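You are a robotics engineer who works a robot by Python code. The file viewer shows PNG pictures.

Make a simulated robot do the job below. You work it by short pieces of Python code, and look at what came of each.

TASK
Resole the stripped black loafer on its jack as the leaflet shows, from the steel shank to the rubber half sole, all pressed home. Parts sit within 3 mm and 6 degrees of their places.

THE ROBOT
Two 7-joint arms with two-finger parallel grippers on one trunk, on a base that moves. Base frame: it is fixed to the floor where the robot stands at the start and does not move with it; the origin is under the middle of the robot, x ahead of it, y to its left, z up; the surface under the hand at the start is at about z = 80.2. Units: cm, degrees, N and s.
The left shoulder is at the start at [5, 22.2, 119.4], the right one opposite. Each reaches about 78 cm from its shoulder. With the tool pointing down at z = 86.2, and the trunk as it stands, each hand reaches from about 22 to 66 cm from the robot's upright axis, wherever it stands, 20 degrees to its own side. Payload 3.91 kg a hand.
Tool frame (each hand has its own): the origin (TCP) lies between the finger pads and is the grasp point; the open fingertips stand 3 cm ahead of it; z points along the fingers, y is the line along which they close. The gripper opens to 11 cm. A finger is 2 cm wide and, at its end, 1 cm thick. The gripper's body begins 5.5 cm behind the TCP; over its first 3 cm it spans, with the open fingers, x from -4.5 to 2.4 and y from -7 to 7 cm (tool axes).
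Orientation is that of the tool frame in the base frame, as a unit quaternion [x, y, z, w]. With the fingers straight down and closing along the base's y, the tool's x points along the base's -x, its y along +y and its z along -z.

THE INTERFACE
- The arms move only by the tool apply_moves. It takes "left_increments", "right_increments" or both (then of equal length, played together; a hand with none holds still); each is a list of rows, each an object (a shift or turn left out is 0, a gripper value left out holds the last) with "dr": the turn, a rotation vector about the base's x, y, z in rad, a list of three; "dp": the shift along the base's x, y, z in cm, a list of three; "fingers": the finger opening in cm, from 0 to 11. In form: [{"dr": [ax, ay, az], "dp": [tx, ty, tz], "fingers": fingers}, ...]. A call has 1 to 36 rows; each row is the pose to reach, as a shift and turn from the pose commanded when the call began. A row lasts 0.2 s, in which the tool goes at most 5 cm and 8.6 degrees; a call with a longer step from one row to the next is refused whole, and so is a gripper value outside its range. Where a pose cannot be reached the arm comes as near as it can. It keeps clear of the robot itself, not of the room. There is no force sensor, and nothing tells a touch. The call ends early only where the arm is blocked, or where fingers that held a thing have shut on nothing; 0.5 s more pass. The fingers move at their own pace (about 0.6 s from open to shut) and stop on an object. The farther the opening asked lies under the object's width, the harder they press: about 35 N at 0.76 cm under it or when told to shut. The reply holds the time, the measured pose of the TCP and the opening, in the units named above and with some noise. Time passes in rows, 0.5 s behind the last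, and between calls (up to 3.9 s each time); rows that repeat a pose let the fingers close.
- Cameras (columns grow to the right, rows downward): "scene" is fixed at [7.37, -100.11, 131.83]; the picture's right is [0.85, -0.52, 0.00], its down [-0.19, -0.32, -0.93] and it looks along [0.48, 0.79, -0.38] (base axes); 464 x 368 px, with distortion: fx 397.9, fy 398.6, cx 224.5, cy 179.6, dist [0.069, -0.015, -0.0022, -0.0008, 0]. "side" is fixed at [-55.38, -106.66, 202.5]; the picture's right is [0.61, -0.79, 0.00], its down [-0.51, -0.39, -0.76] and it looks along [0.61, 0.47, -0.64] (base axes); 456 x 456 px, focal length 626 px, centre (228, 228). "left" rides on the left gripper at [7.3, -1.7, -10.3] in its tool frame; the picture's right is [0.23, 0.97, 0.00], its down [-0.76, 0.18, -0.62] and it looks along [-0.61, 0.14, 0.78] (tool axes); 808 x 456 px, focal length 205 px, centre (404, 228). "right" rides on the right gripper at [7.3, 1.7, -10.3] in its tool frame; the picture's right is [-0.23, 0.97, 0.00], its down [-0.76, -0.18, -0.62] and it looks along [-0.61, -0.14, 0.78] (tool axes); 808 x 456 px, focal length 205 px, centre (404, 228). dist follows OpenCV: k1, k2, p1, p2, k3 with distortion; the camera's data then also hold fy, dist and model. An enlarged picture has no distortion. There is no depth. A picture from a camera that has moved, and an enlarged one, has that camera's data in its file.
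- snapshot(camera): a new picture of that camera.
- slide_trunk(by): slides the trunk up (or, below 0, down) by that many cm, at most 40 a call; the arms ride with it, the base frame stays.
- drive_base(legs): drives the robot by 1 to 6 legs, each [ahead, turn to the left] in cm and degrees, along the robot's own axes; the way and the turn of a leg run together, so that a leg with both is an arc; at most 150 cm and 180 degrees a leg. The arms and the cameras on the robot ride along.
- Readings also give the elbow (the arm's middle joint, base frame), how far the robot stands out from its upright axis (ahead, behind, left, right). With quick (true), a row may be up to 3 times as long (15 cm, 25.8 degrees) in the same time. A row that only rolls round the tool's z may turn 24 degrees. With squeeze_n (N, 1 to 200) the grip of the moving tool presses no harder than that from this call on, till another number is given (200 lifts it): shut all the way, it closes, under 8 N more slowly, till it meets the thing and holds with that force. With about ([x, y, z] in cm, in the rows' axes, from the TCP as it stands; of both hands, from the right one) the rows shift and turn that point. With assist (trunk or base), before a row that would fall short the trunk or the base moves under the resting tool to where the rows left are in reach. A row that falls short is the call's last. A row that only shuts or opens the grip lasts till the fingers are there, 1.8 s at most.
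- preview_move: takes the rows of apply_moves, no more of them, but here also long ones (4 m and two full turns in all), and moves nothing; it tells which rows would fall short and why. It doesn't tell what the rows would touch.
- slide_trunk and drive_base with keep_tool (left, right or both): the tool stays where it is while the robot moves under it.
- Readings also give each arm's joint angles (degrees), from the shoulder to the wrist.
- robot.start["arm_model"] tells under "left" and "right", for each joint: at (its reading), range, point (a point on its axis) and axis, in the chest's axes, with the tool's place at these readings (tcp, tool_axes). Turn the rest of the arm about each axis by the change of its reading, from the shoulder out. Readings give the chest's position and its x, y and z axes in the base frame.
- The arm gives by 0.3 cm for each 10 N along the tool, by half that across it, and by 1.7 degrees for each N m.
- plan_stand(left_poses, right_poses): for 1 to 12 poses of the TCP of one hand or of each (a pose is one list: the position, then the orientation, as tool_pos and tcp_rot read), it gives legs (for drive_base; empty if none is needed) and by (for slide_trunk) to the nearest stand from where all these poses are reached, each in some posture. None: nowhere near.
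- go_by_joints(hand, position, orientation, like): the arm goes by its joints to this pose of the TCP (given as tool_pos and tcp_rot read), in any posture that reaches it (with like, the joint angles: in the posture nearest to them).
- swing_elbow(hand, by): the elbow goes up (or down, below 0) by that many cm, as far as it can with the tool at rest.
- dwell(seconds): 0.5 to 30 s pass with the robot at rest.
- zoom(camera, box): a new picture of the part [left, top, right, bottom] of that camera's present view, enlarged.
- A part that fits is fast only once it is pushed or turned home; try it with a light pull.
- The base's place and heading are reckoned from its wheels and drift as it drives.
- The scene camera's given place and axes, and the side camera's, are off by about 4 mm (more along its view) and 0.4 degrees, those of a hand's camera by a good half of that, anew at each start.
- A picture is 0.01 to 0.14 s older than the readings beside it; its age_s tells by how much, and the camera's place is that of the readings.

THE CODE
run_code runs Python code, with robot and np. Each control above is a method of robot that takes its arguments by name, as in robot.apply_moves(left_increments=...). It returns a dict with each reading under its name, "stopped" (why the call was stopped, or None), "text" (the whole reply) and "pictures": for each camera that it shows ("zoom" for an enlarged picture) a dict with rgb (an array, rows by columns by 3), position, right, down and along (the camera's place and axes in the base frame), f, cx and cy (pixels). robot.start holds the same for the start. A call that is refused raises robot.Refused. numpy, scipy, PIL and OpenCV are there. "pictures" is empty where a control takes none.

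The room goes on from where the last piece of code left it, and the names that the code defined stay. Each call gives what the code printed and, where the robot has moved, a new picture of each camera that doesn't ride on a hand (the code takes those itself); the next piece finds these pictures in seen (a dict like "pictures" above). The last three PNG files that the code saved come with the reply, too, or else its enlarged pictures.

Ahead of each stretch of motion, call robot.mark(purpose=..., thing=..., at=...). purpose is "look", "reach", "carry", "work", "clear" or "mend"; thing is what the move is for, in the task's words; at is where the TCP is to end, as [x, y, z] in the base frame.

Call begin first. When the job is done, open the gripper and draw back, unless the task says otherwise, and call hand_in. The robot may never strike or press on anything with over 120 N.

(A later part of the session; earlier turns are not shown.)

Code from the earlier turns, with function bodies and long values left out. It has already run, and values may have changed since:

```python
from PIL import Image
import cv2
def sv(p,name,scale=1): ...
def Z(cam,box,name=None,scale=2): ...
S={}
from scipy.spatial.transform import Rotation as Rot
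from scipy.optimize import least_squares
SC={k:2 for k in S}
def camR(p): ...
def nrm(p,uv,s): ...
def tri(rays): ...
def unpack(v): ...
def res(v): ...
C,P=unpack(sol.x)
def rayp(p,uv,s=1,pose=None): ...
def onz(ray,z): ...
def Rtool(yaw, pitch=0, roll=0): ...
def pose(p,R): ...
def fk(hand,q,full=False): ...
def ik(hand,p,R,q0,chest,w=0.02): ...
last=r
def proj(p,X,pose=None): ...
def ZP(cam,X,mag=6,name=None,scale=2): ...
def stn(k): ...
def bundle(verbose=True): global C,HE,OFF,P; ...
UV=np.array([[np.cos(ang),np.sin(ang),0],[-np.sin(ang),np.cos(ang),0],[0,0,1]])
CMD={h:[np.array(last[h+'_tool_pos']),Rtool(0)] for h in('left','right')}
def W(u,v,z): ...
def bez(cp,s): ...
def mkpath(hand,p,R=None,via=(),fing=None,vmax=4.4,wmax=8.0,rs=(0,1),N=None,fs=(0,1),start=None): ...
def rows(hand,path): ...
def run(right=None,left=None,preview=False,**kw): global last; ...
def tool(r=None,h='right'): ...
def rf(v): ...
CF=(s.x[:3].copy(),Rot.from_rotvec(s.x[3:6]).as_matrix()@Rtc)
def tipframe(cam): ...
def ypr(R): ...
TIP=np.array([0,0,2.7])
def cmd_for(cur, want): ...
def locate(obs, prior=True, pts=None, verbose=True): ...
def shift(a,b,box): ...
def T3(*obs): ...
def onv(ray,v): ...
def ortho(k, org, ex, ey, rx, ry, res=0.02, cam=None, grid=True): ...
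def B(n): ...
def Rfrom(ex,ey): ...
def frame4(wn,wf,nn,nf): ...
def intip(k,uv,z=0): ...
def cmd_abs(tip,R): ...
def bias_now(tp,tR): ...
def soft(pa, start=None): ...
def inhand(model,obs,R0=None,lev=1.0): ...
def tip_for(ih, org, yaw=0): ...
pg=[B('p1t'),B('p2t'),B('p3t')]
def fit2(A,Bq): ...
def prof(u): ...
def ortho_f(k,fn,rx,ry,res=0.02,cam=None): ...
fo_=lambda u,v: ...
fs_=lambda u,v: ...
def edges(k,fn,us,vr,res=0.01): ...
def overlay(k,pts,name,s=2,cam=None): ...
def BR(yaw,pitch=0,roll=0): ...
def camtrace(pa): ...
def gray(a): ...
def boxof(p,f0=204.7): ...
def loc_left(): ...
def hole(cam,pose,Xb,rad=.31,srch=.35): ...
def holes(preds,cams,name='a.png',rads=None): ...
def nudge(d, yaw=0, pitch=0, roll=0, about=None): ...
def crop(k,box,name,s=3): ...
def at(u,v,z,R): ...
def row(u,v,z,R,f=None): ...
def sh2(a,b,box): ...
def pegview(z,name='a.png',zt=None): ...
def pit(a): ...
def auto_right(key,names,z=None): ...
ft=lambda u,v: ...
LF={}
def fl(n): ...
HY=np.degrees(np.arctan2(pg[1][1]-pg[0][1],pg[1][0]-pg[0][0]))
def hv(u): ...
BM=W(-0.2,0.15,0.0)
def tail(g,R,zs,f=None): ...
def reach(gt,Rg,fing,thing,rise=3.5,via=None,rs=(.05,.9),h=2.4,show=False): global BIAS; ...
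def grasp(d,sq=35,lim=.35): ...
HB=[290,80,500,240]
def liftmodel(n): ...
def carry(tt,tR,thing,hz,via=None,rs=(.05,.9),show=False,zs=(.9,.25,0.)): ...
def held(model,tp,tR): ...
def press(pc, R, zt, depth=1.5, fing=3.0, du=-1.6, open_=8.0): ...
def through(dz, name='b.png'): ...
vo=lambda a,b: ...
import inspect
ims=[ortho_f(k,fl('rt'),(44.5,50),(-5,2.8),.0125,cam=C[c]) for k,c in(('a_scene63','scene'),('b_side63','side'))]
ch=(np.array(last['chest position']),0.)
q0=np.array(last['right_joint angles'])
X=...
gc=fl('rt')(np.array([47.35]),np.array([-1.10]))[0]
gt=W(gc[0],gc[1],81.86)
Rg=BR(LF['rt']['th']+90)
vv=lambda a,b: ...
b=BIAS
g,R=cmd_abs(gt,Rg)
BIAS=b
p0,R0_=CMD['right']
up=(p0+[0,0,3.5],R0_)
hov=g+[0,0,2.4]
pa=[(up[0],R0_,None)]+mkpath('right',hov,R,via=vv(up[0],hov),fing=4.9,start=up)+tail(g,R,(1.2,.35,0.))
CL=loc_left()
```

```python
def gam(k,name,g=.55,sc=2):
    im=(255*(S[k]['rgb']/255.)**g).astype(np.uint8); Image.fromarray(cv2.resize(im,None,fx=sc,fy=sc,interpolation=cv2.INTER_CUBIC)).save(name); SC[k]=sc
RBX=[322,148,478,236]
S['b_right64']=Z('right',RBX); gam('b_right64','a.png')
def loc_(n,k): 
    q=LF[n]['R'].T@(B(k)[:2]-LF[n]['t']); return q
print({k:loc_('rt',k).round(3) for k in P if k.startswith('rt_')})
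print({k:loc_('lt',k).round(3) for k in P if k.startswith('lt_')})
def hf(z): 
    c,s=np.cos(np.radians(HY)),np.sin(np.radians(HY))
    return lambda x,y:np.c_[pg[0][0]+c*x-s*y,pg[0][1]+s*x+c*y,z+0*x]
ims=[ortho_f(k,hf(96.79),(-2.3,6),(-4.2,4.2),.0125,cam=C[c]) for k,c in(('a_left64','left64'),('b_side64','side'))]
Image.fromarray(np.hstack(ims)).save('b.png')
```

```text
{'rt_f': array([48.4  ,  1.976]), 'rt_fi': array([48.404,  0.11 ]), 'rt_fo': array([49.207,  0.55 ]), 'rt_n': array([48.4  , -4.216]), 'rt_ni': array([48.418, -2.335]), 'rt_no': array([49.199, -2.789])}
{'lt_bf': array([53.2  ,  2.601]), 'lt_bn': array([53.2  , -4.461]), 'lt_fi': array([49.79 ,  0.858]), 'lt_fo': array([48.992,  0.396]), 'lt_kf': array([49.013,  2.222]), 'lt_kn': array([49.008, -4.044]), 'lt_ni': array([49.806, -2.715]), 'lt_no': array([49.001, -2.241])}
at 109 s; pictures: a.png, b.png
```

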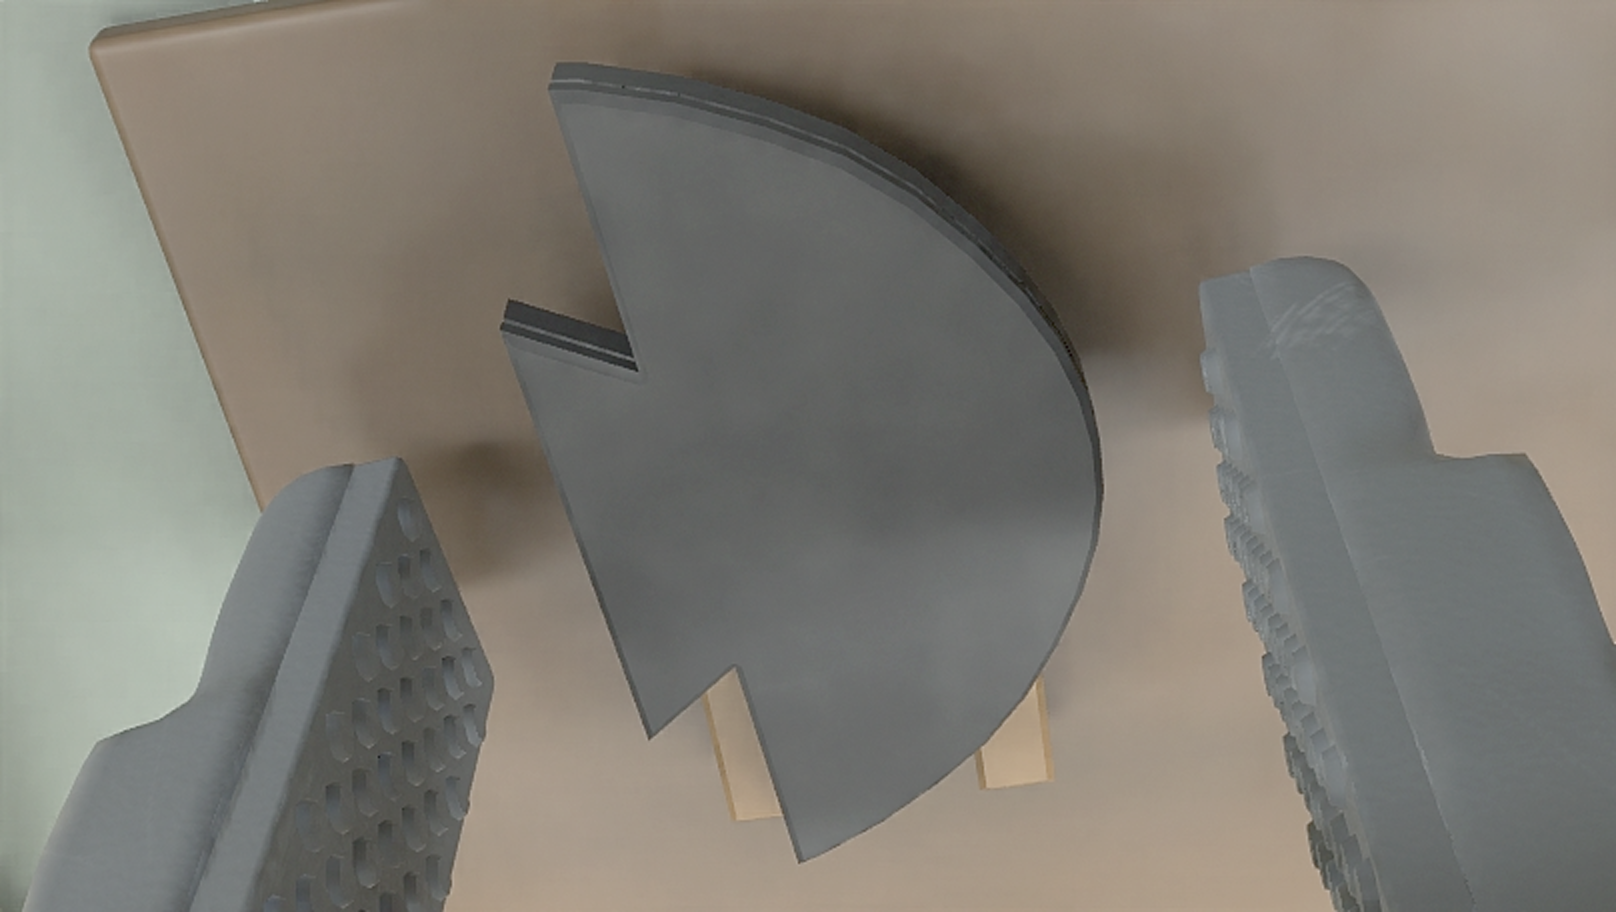

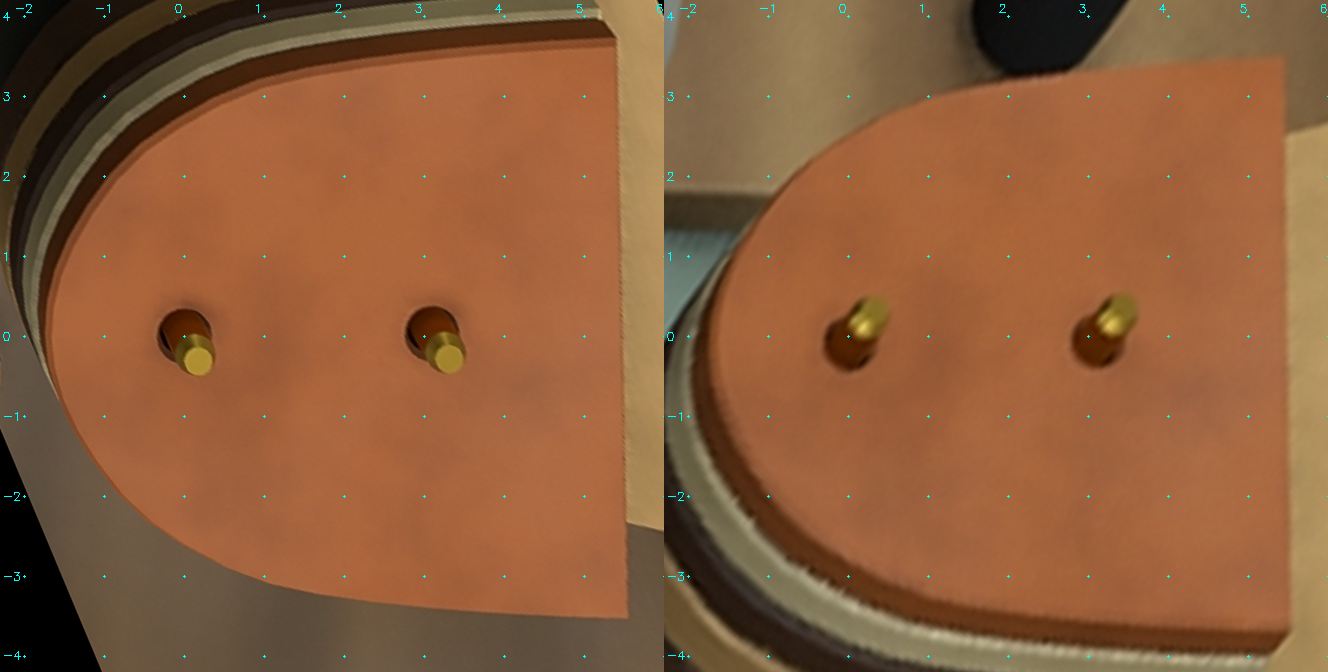

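```python
RM=dict(f=np.array([1.22,3.096,-.05]),n=np.array([1.22,-3.096,-.05]),fi=np.array([1.22,1.222,-.05]),ni=np.array([1.22,-1.222,-.05]),fo=np.array([2.02,1.67,-.05]),no=np.array([2.02,-1.67,-.05]))
ob={'b_right64':dict(n=(551,95),ni=(639,372),no=(502,333),fo=(650,739),fi=(737,665),f=(800,862))}
ih=inhand(RM,ob,R0=Rtool(90,0).inv(),lev=.4)
print(ypr(ih[1].inv()))
cam=locate({'b_right64':{'rt_'+k:v for k,v in ob['b_right64'].items()}}); C['right64']=cam
tp,tR=tipframe(cam); print(UV@tp,ypr(tR)); bias_now(tp,tR); print(UV@gt)
def partview(k,ih,rx,ry,res=.01,z=-.05,g=.55):
    xs=np.arange(rx[0],rx[1],res)+res/2; ys=np.arange(ry[1],ry[0],-res)-res/2; U,V=np.meshgrid(xs,ys)
    X=ih[1].apply(np.c_[U.ravel(),V.ravel(),0*U.ravel()+z])+ih[0]
    uv=proj(S[k],X,CF).reshape(len(ys),len(xs),2).astype(np.float32)-.5
    im=cv2.remap(S[k]['rgb'],uv[...,0],uv[...,1],cv2.INTER_CUBIC); im=(255*(im/255.)**g).astype(np.uint8)
    for a in range(int(np.ceil(rx[0])),int(rx[1])+1):
        cv2.putText(im,str(a),(int((a-rx[0])/res)-9,12),0,.4,(0,255,255))
        for b in range(int(np.ceil(ry[0])),int(np.floor(ry[1]))+1): cv2.circle(im,(int(round((a-rx[0])/res)),int(round((ry[1]-b)/res))),1,(0,255,255),-1)
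    for b in range(int(np.ceil(ry[0])),int(np.floor(ry[1]))+1): cv2.putText(im,str(b),(2,int((ry[1]-b)/res)+4),0,.4,(0,255,255))
    return im
Image.fromarray(partview('b_right64',ih,(-3,3.5),(-3.6,3.6))).save('a.png')
```

```text
tip in part [ 0.294  0.09  -0.265] rot [ 0.052 -0.004  0.076] res {'n': 0.4, 'ni': 1.0, 'no': 1.0, 'fo': 0.8, 'fi': 2.1, 'f': 0.2}
[89.924 -0.052  0.004]
loc d [-0.015  0.074  0.074] [ 0.01  -0.011 -0.044] res {'rt_n': 1.4, 'rt_ni': 0.8, 'rt_no': 0.8, 'rt_fo': 0.8, 'rt_fi': 2.3, 'rt_f': 0.3}
[ 47.673 -44.225  81.853] [-7.124 -0.013  0.375]
bias [-0.115  0.028 -0.007] [ 0.372  0.042 -0.32 ]
[ 47.588 -44.103  81.86 ]
at 109 s; pictures: a.png
```

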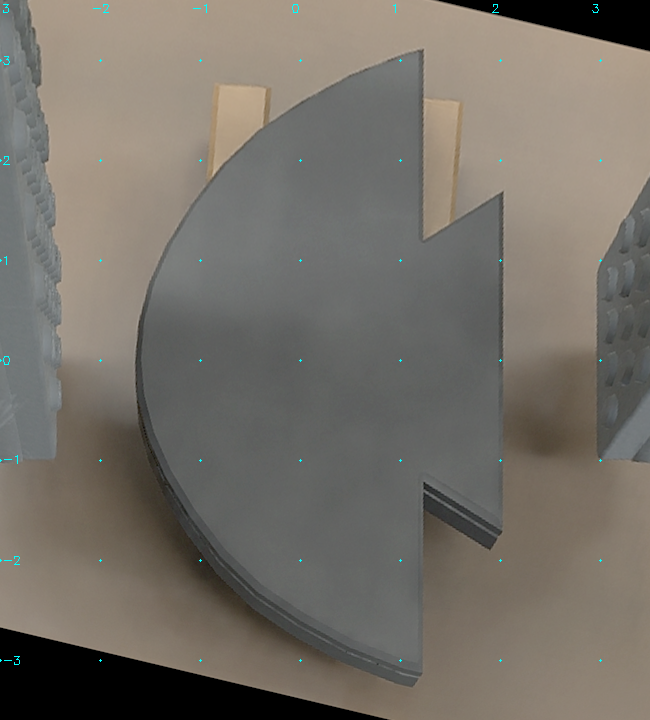

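```python
r=grasp(W(-.08,.1,0),sq=20)
S['b_right65']=Z('right',RBX); gam('b_right65','a.png')
```

```text
right n 2 t 110.7 pos [38.05, -52.71, 84.63] err [0.01  0.002 0.07 ] rot [ 0.222 -0.128 -0.191] w 3.61 q [60.8, 99.2, -97.1, 101.5, 87.4, -53.9, 9.7] el [14.61, -52.07, 120.54] chest 119.44
at 111 s; pictures: scene, side, a.png
```

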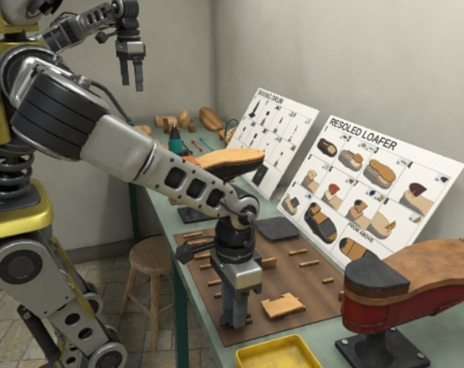

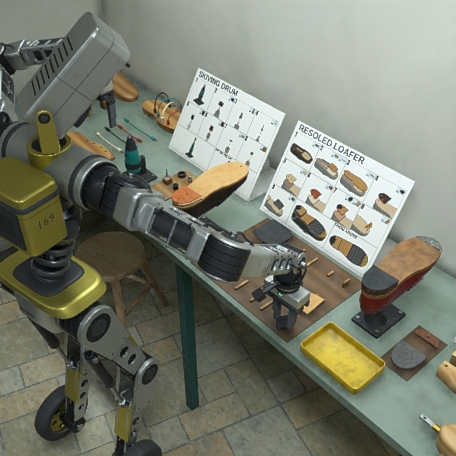

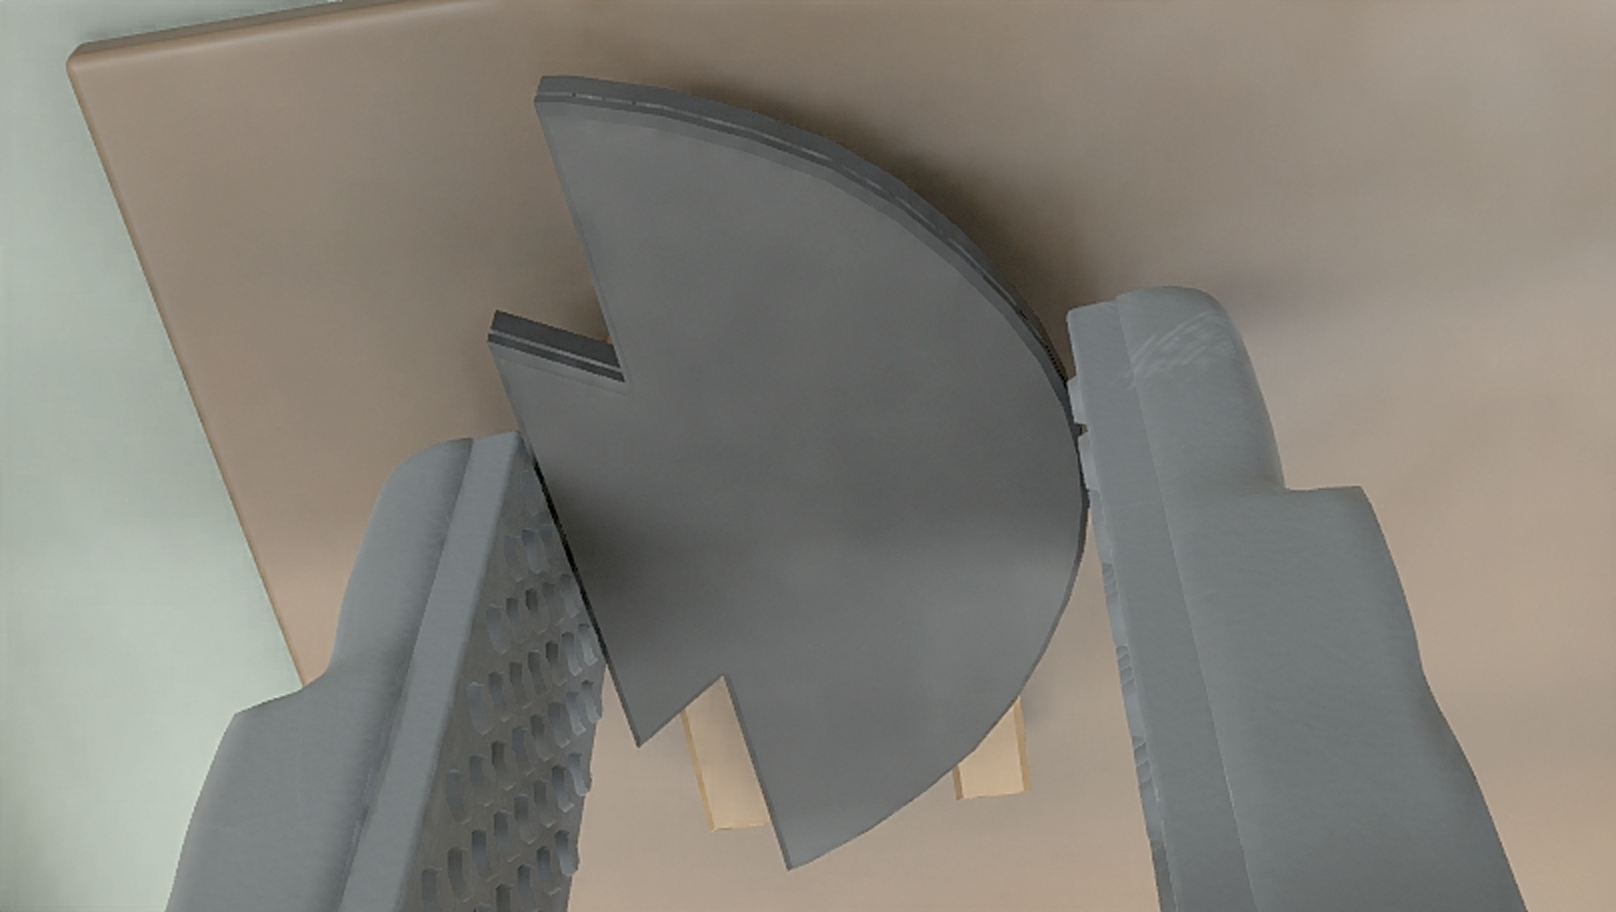

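```python
RM={k:v+[-.03,0,0] for k,v in RM.items()}
ih=inhand(RM,{'b_right65':dict(n=(537,109),ni=(625,382),no=(489,344),fo=(638,746),fi=(725,674),f=(789,869))},R0=Rtool(90,0).inv(),lev=.4)
tt,tRr=tip_for(ih,[pg[0][0],pg[0][1],97.44],HY); print(UV@tt,ypr(tRr))
vv=lambda a,b:[a+W(0,1,9),b+W(0,-22,1.5),b+W(0,-3,3)]
carry(tt,tRr,'rubber top piece',.8,via=vv,show=True)
g,R=cmd_abs(tt,tRr); hov=g+[0,0,2.6]; p0,R0_=CMD['right']; up=(p0+[0,0,1.2],R0_)
pa=[(up[0],R0_,None)]+mkpath('right',hov,R,via=vv(up[0],hov),rs=(.05,.9),start=up)+tail(g+[0,0,.8],R,(.9,.25,0.))
tx=robot.preview_move(right_increments=rows('right',pa))['text']; print(tx)
if tx.startswith('every row'):
    r=carry(tt,tRr,'rubber top piece',.8,via=vv)
    CL=loc_left(); C['left66']=CL
    S['a_left66']=ZP('left',W(48.7,-1,97.3),6); gam('a_left66','b.png',.7)
    S['b_right66']=Z('right',[300,135,490,242]); gam('b_right66','a.png')
    S['b_scene66']=ZP('scene',W(49,-1,97.3),10); gam('b_scene66','c.png',.7)
```

```text
tip in part [ 0.149  0.023 -0.235] rot [0.071 0.016 0.15 ] res {'n': 0.8, 'ni': 0.9, 'no': 1.1, 'fo': 0.4, 'fi': 1.6, 'f': 0.5}
[47.867 -1.118 97.205] [80.093 -0.071 -0.016]
[[ 47.7 -44.2  83.1  37.4 -43.2  97.3]
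 [ 47.7 -43.8  84.4  37.4 -42.9  98.6]
 [ 47.7 -42.9  86.3  37.4 -42.7 100.5]
 [ 47.7 -40.8  88.9  37.4 -41.9 103.1]
 [ 47.8 -37.9  91.3  37.7 -40.3 105.5]
 [ 47.8 -34.4  93.5  38.1 -38.1 107.7]
 [ 47.8 -30.7  95.4  38.7 -35.6 109.6]
 [ 47.9 -26.8  97.   39.4 -32.8 111.2]
 [ 47.9 -22.9  98.3  40.2 -29.8 112.5]
 [ 47.9 -18.9  99.4  41.1 -26.7 113.6]
 [ 47.9 -14.8 100.3  42.1 -23.4 114.5]
 [ 47.9 -10.9 100.9  43.3 -20.1 115.1]
 [ 47.9  -7.4 101.1  44.6 -17.2 115.3]
 [ 47.9  -4.5 100.9  45.9 -14.6 115.1]
 [ 48.   -2.6 100.5  46.5 -12.8 114.7]
 [ 48.   -1.4  99.8  46.5 -11.6 114. ]
 [ 48.   -1.4  98.9  46.5 -11.6 113.1]
 [ 48.   -1.4  98.3  46.5 -11.6 112.5]
 [ 48.   -1.4  98.   46.5 -11.6 112.2]]
every row is in reach
right n 19 t 114.9 pos [46.7, -10.79, 100.96] err [-0.035  0.026  0.235] rot [ 0.073  0.004 -0.21 ] w 3.59 q [79.8, 37.5, -77.4, 122.9, 86.6, -99.7, 3.8] el [41.75, -38.75, 115.03] chest 119.17
left cam 6 [ 0.086  0.486 -0.388] [-0.73   0.073  0.026] max res 2.8
at 115 s; pictures: scene, side, b.png, a.png, c.png
```

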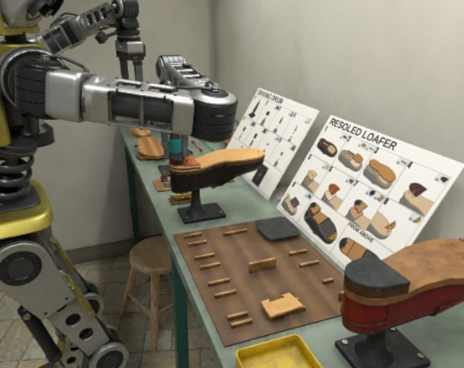

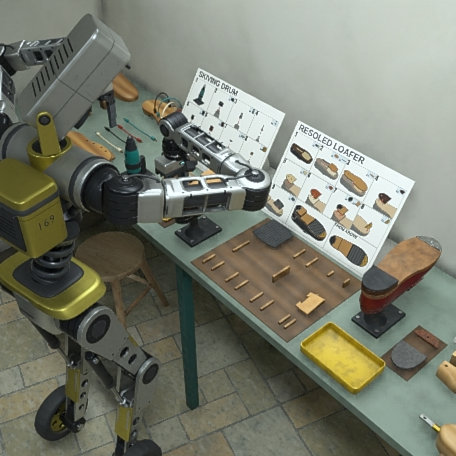

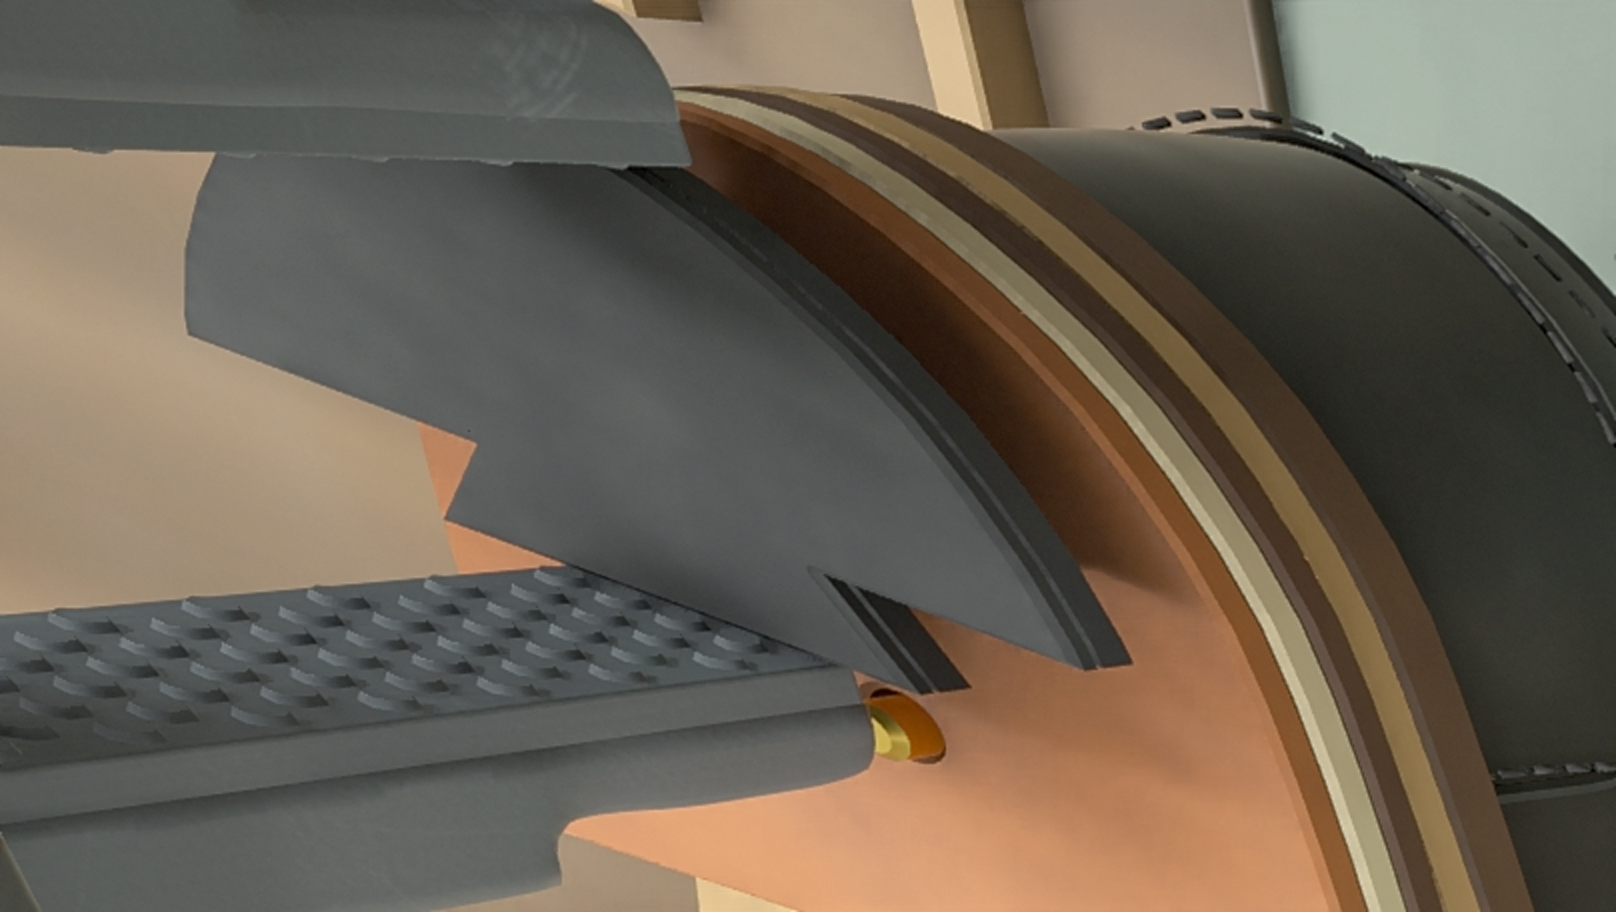

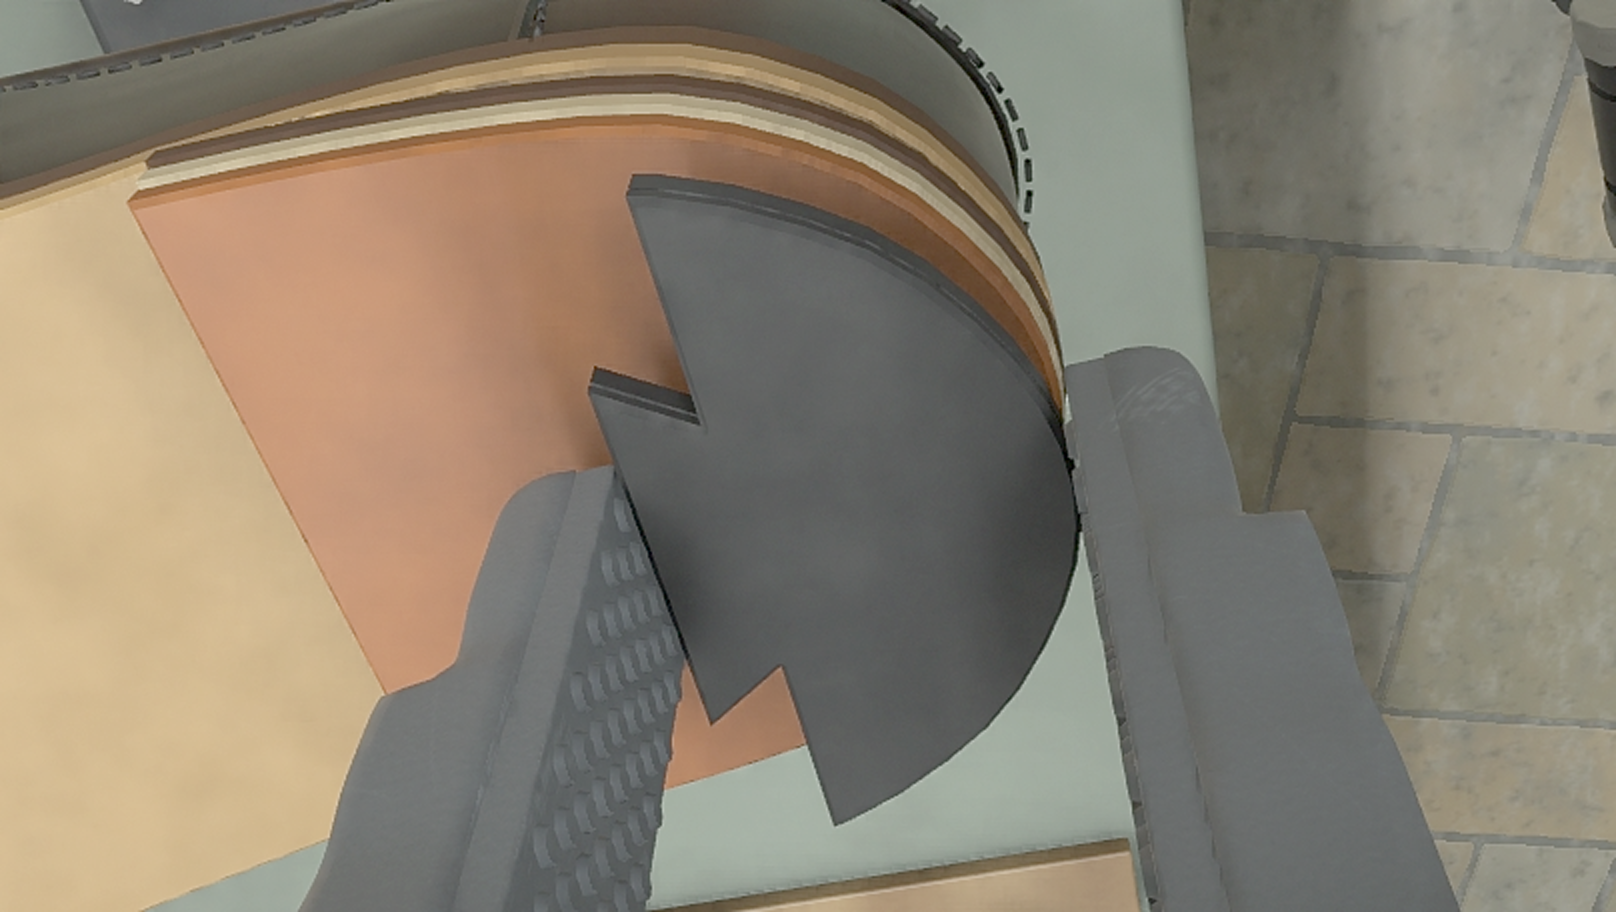

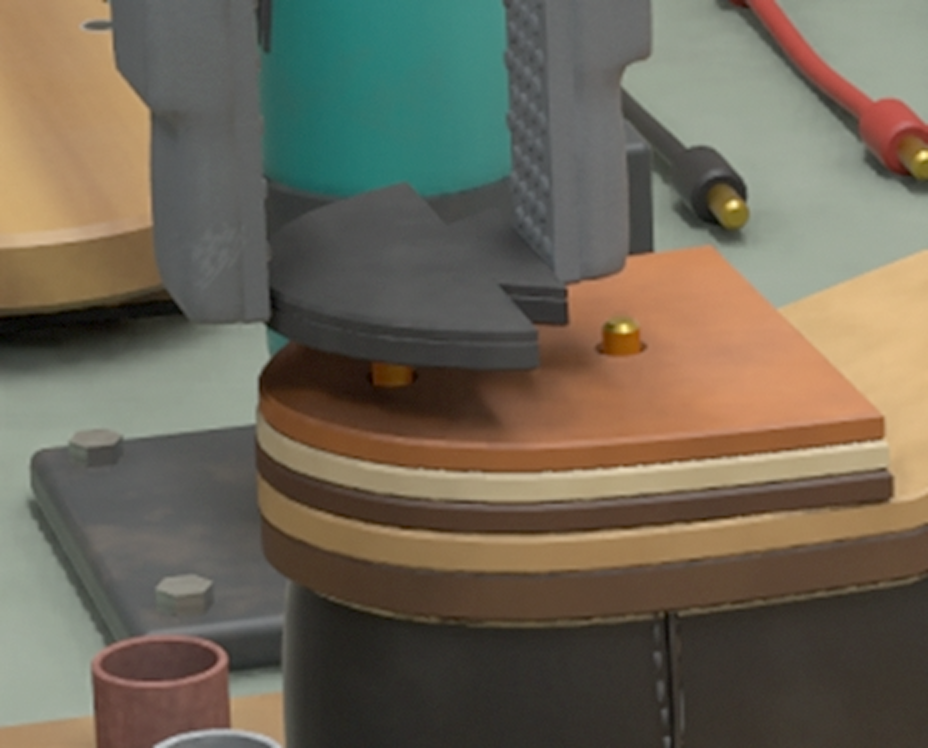

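```python
def fitpose(model,obs,org,yaw,lev=.7):
    L=[(model[n],nrm(S[k],(uv[0]+.5,uv[1]+.5),SC.get(k,2)),S[k]['f'],n,C[stn(k)]) for k,d in obs.items() for n,uv in d.items()]
    def Rr(v): return Rot.from_euler('z',yaw+v[5],degrees=True)*Rot.from_rotvec(np.radians([v[3],v[4],0]))
    def f(v):
        r=[]
        for X,x,ff,n,cam in L:
            q=cam[1].T@(UV.T@(Rr(v).apply(X)+org+v[:3])-cam[0]); r+=list((q[:2]/q[2]-x)*ff/np.hypot(.45,.012*ff/np.linalg.norm(q)))
        return np.r_[r,v[3:5]/lev]
    s=least_squares(f,np.zeros(6),loss='soft_l1')
    print('off uvz',s.x[:3],'roll/nose-down/yaw',s.x[3:],'res',[(l[3],round(float(np.hypot(*s.fun[2*i:2*i+2])),1)) for i,l in enumerate(L)])
    return s.x
e=fitpose(RM,{'a_left66':dict(n=(188,333),ni=(476,443),no=(445,518),fi=(826,574),fo=(917,692),f=(1083,669)),'b_scene66':dict(n=(537,331),no=(567,288),ni=(499,285),f=(405,184))},np.array([pg[0][0],pg[0][1],97.44]),HY)
print(T3(('a_left66',(188,333)),('b_scene66',(537,331))))
# thickness at the near corner
X=T3(('a_left66',(188,333)),('b_scene66',(537,331)))[0]
for uv in((537,331),(537,367)): print(UV@onv(rayp(S['b_scene66'],uv,2,C['scene']),X[1]))
S['a_left67']=Z('left',boxof(S['a_left66'])); S['b_scene67']=Z('scene',boxof(S['b_scene66']))
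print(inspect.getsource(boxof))
print(UV@(tool()[0]+tool()[1].apply(TIP)), UV@(CMD['right'][0]+CMD['right'][1].apply(TIP)))
gam('a_left67','a.png',.7)
```

```text
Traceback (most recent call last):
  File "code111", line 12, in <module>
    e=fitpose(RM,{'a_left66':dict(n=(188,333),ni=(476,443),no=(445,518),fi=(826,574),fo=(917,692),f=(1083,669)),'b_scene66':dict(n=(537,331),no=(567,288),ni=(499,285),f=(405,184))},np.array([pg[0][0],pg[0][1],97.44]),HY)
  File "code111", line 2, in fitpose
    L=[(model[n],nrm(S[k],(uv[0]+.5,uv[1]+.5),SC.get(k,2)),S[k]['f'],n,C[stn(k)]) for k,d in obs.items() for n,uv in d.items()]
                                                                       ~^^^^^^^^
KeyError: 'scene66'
at 115 s; pictures: none, as the robot has not moved
```

```python
def stn(k):
    s=k.split('_')[-1]
    return 'scene' if s.startswith('scene') else 'side' if s.startswith('side') else s
e=fitpose(RM,{'a_left66':dict(n=(188,333),ni=(476,443),no=(445,518),fi=(826,574),fo=(917,692),f=(1083,669)),'b_scene66':dict(n=(537,331),no=(567,288),ni=(499,285),f=(405,184))},np.array([pg[0][0],pg[0][1],97.44]),HY)
print(T3(('a_left66',(188,333)),('b_scene66',(537,331))))
X=T3(('a_left66',(188,333)),('b_scene66',(537,331)))[0]
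for uv in((537,331),(537,367)): print(onv(rayp(S['b_scene66'],uv,2,C['scene']),X[1]))
S['a_left67']=Z('left',boxof(S['a_left66'])); C['left67']=loc_left()
print(UV@(tool()[0]+tool()[1].apply(TIP)), UV@(CMD['right'][0]+CMD['right'][1].apply(TIP)))
print('peg2',T3(('a_left66',(869,737)),('b_scene66',(621,322))))
gam('a_left67','a.png',.7)
```

```text
off uvz [-0.037  0.009  0.873] roll/nose-down/yaw [-0.901 -0.343 -0.283] res [('n', 1.1), ('ni', 3.4), ('no', 1.5), ('fi', 1.2), ('fo', 0.6), ('f', 0.4), ('n', 2.0), ('no', 0.3), ('ni', 1.2), ('f', 7.0)]
(array([48.949, -4.232, 98.298]), array([0.01, 0.01]))
[48.94  -4.232 98.293]
[48.922 -4.232 97.813]
left cam 6 [ 0.091  0.486 -0.389] [-0.731  0.077  0.023] max res 2.6
[47.911 -1.347 98.26 ] [47.952 -1.368 98.025]
peg2 (array([50.868, -1.002, 97.131]), array([0.025, 0.025]))
at 115 s; pictures: a.png
```

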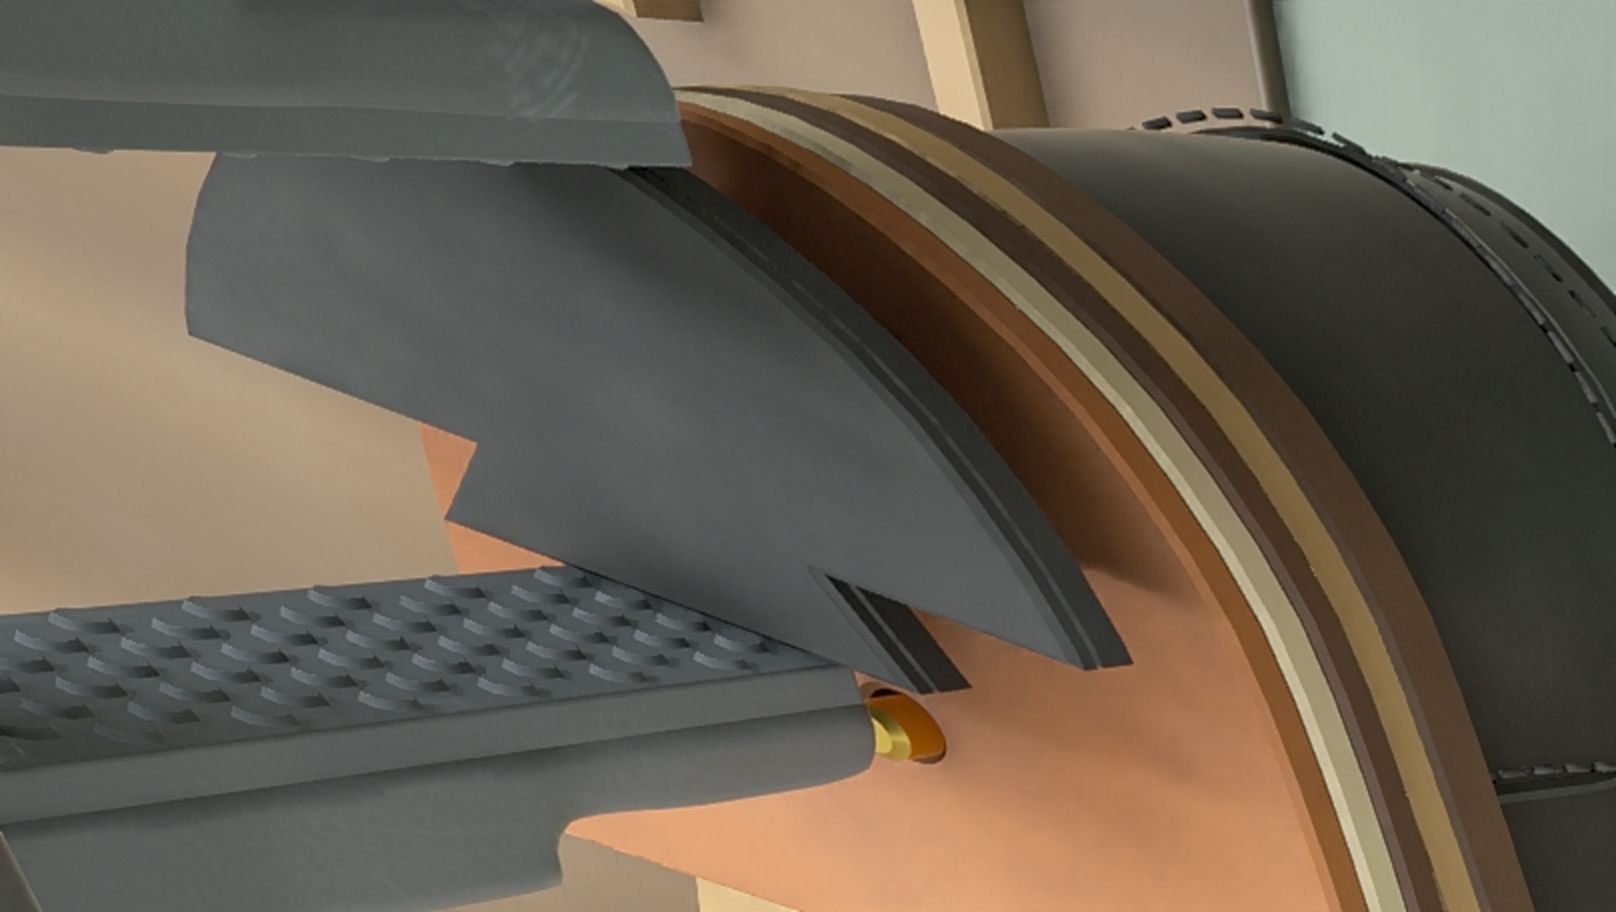

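```python
p,R=nudge([.02,0,0],yaw=.3,roll=.4)
robot.mark(purpose='carry',thing='rubber top piece',at=[float(x) for x in p+[0,0,-.9]])
r=run([(p+[0,0,-.2],R,None),(p+[0,0,-.5],R,None),(p+[0,0,-.75],R,None),(p+[0,0,-.88],R,None)])
C['left68']=CL=loc_left()
S['a_left68']=Z('left',boxof(S['a_left66'])); gam('a_left68','b.png',.7)
S['b_right68']=Z('right',[300,135,490,242]); gam('b_right68','a.png')
S['b_scene68']=ZP('scene',W(49,-1,97.3),10); gam('b_scene68','c.png',.7)
```

```text
right n 4 t 115.9 pos [46.74, -10.83, 100.05] err [-0.011  0.008  0.205] rot [-0.022 -0.266 -0.188] w 3.59 q [78.8, 37.7, -78.0, 123.0, 85.0, -98.6, 3.2] el [41.62, -38.93, 114.61] chest 119.17
left cam 6 [ 0.044  0.304 -0.218] [-0.44   0.036  0.019] max res 2.6
at 116 s; pictures: scene, side, b.png, a.png, c.png
```

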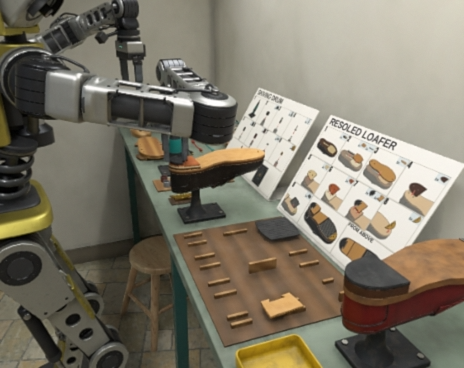

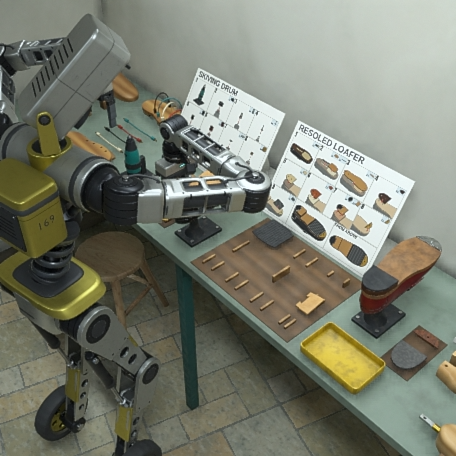

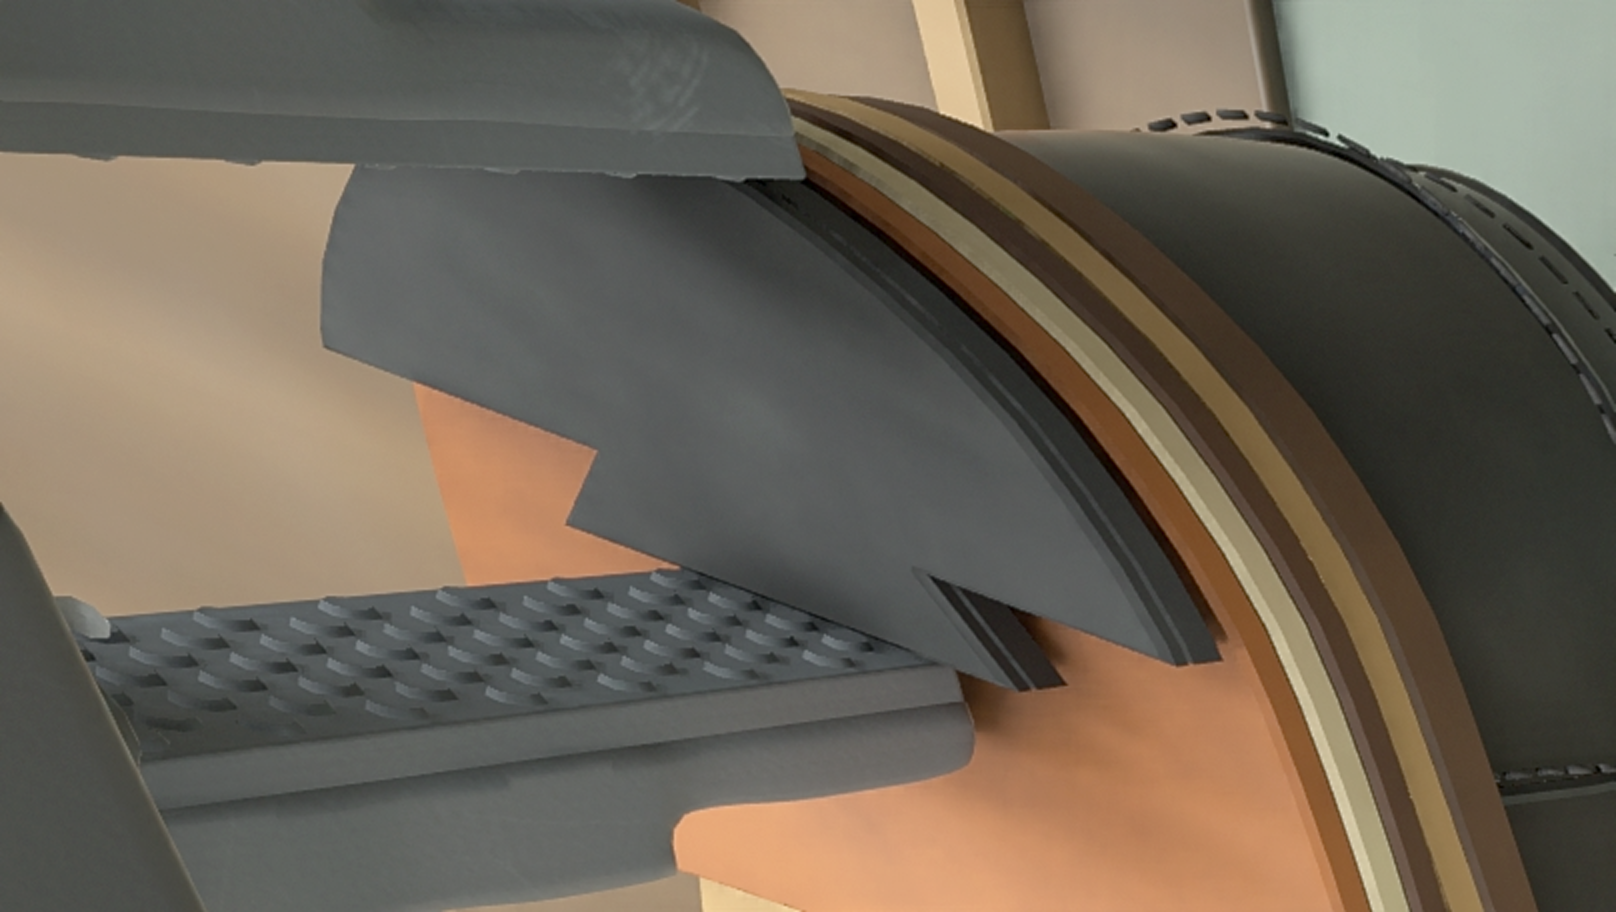

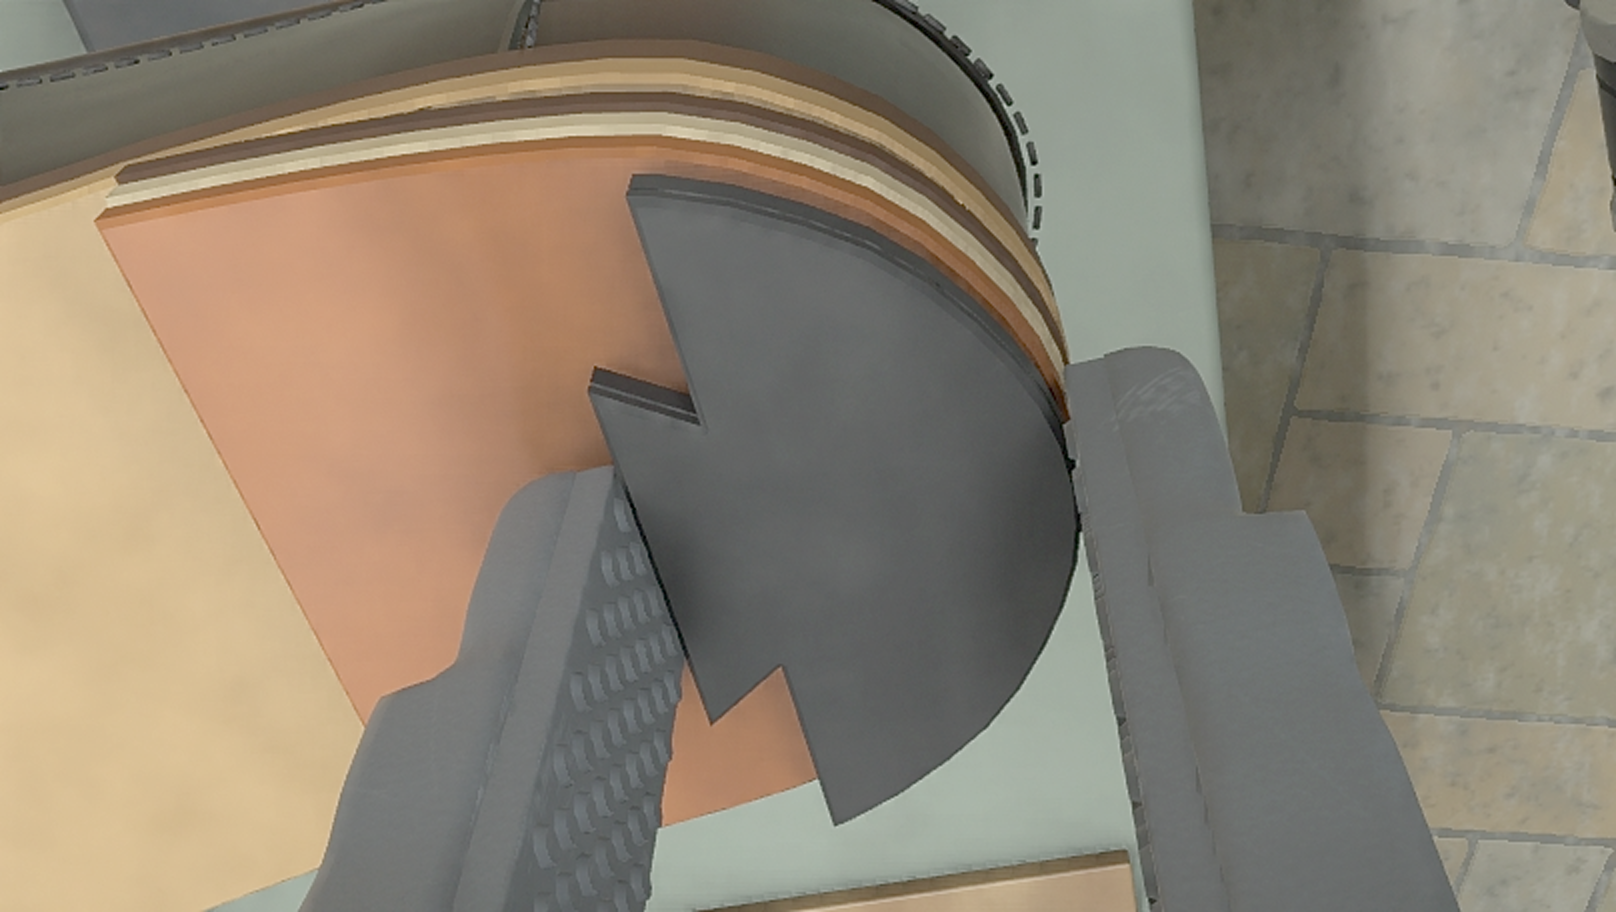

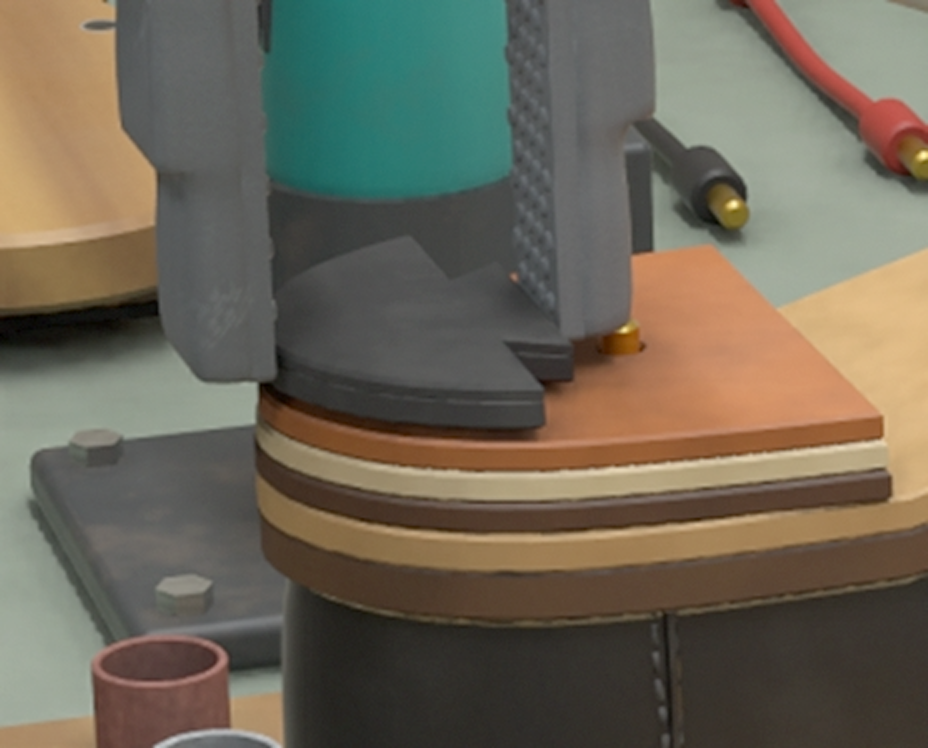

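```python
e=fitpose(RM,{'a_left68':dict(n=(324,346),ni=(598,451),no=(566,523),fi=(930,576),fo=(1016,689),f=(1174,664)),'b_scene68':dict(n=(543,391),no=(572,346),ni=(504,343))},np.array([pg[0][0],pg[0][1],97.39]),HY)
ims=[ortho_f('a_left68',hf(z),(-2.3,3),(-4.2,4.2),.0125) for z in(96.79,97.39+e[2]-.05)]
Image.fromarray((255*(np.hstack(ims)/255)**.7).astype(np.uint8)).save('b.png')
```

```text
off uvz [0.001 0.016 0.126] roll/nose-down/yaw [-0.241 -0.463  0.167] res [('n', 0.5), ('ni', 4.8), ('no', 1.5), ('fi', 2.5), ('fo', 0.6), ('f', 1.5), ('n', 1.5), ('no', 0.6), ('ni', 0.8)]
at 116 s; pictures: b.png
```

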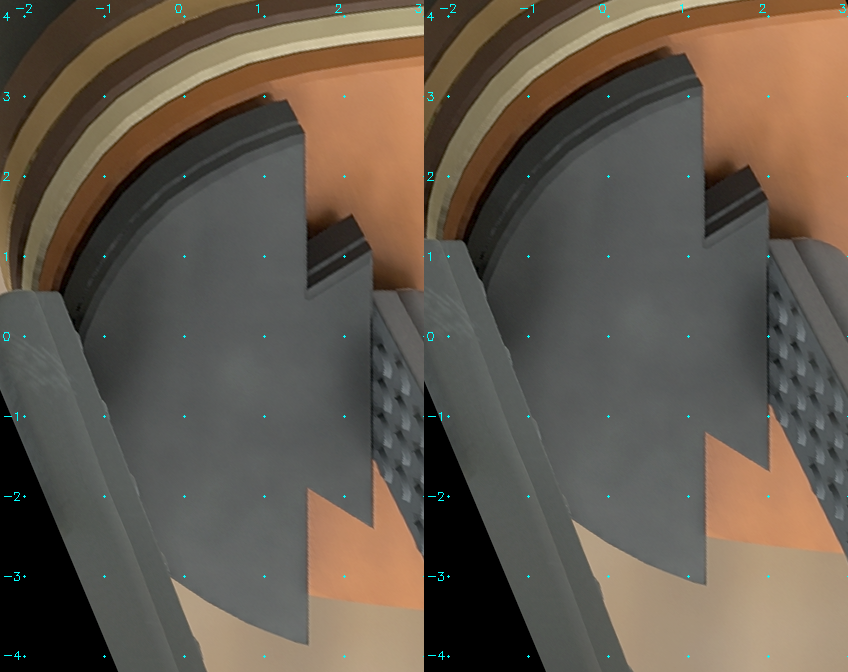

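```python
p,R=CMD['right']; pG=p+[0,0,-.1]; RG=R
pc=p+[0,0,.105]
robot.mark(purpose='work',thing='rubber top piece',at=[float(x) for x in pc])
pr=press(pc,R,97.39,open_=4.3,du=0,fing=.8)
pr=[pr[0],(pc+[0,0,.65],R,.8)]+pr[3:]
r=run([(pG,R,None),(pG,R,4.3)]+pr)
C['left69']=CL=loc_left()
S['a_left69']=Z('left',boxof(S['a_left66'])); gam('a_left69','b.png',.7)
S['b_scene69']=ZP('scene',W(49,-1,97.3),10); gam('b_scene69','c.png',.7)
```

```text
right n 8 t 118.1 pos [46.53, -10.71, 100.16] err [-0.221  0.128  1.71 ] rot [-0.197 -0.416  0.135] w 1.9 q [78.6, 37.7, -77.7, 123.0, 85.0, -98.9, 3.0] el [41.53, -39.01, 114.75] chest 119.08
left cam 6 [-0.259  0.362 -0.209] [-0.465 -0.16   0.02 ] max res 1.1
at 119 s; pictures: scene, side, b.png, c.png
```

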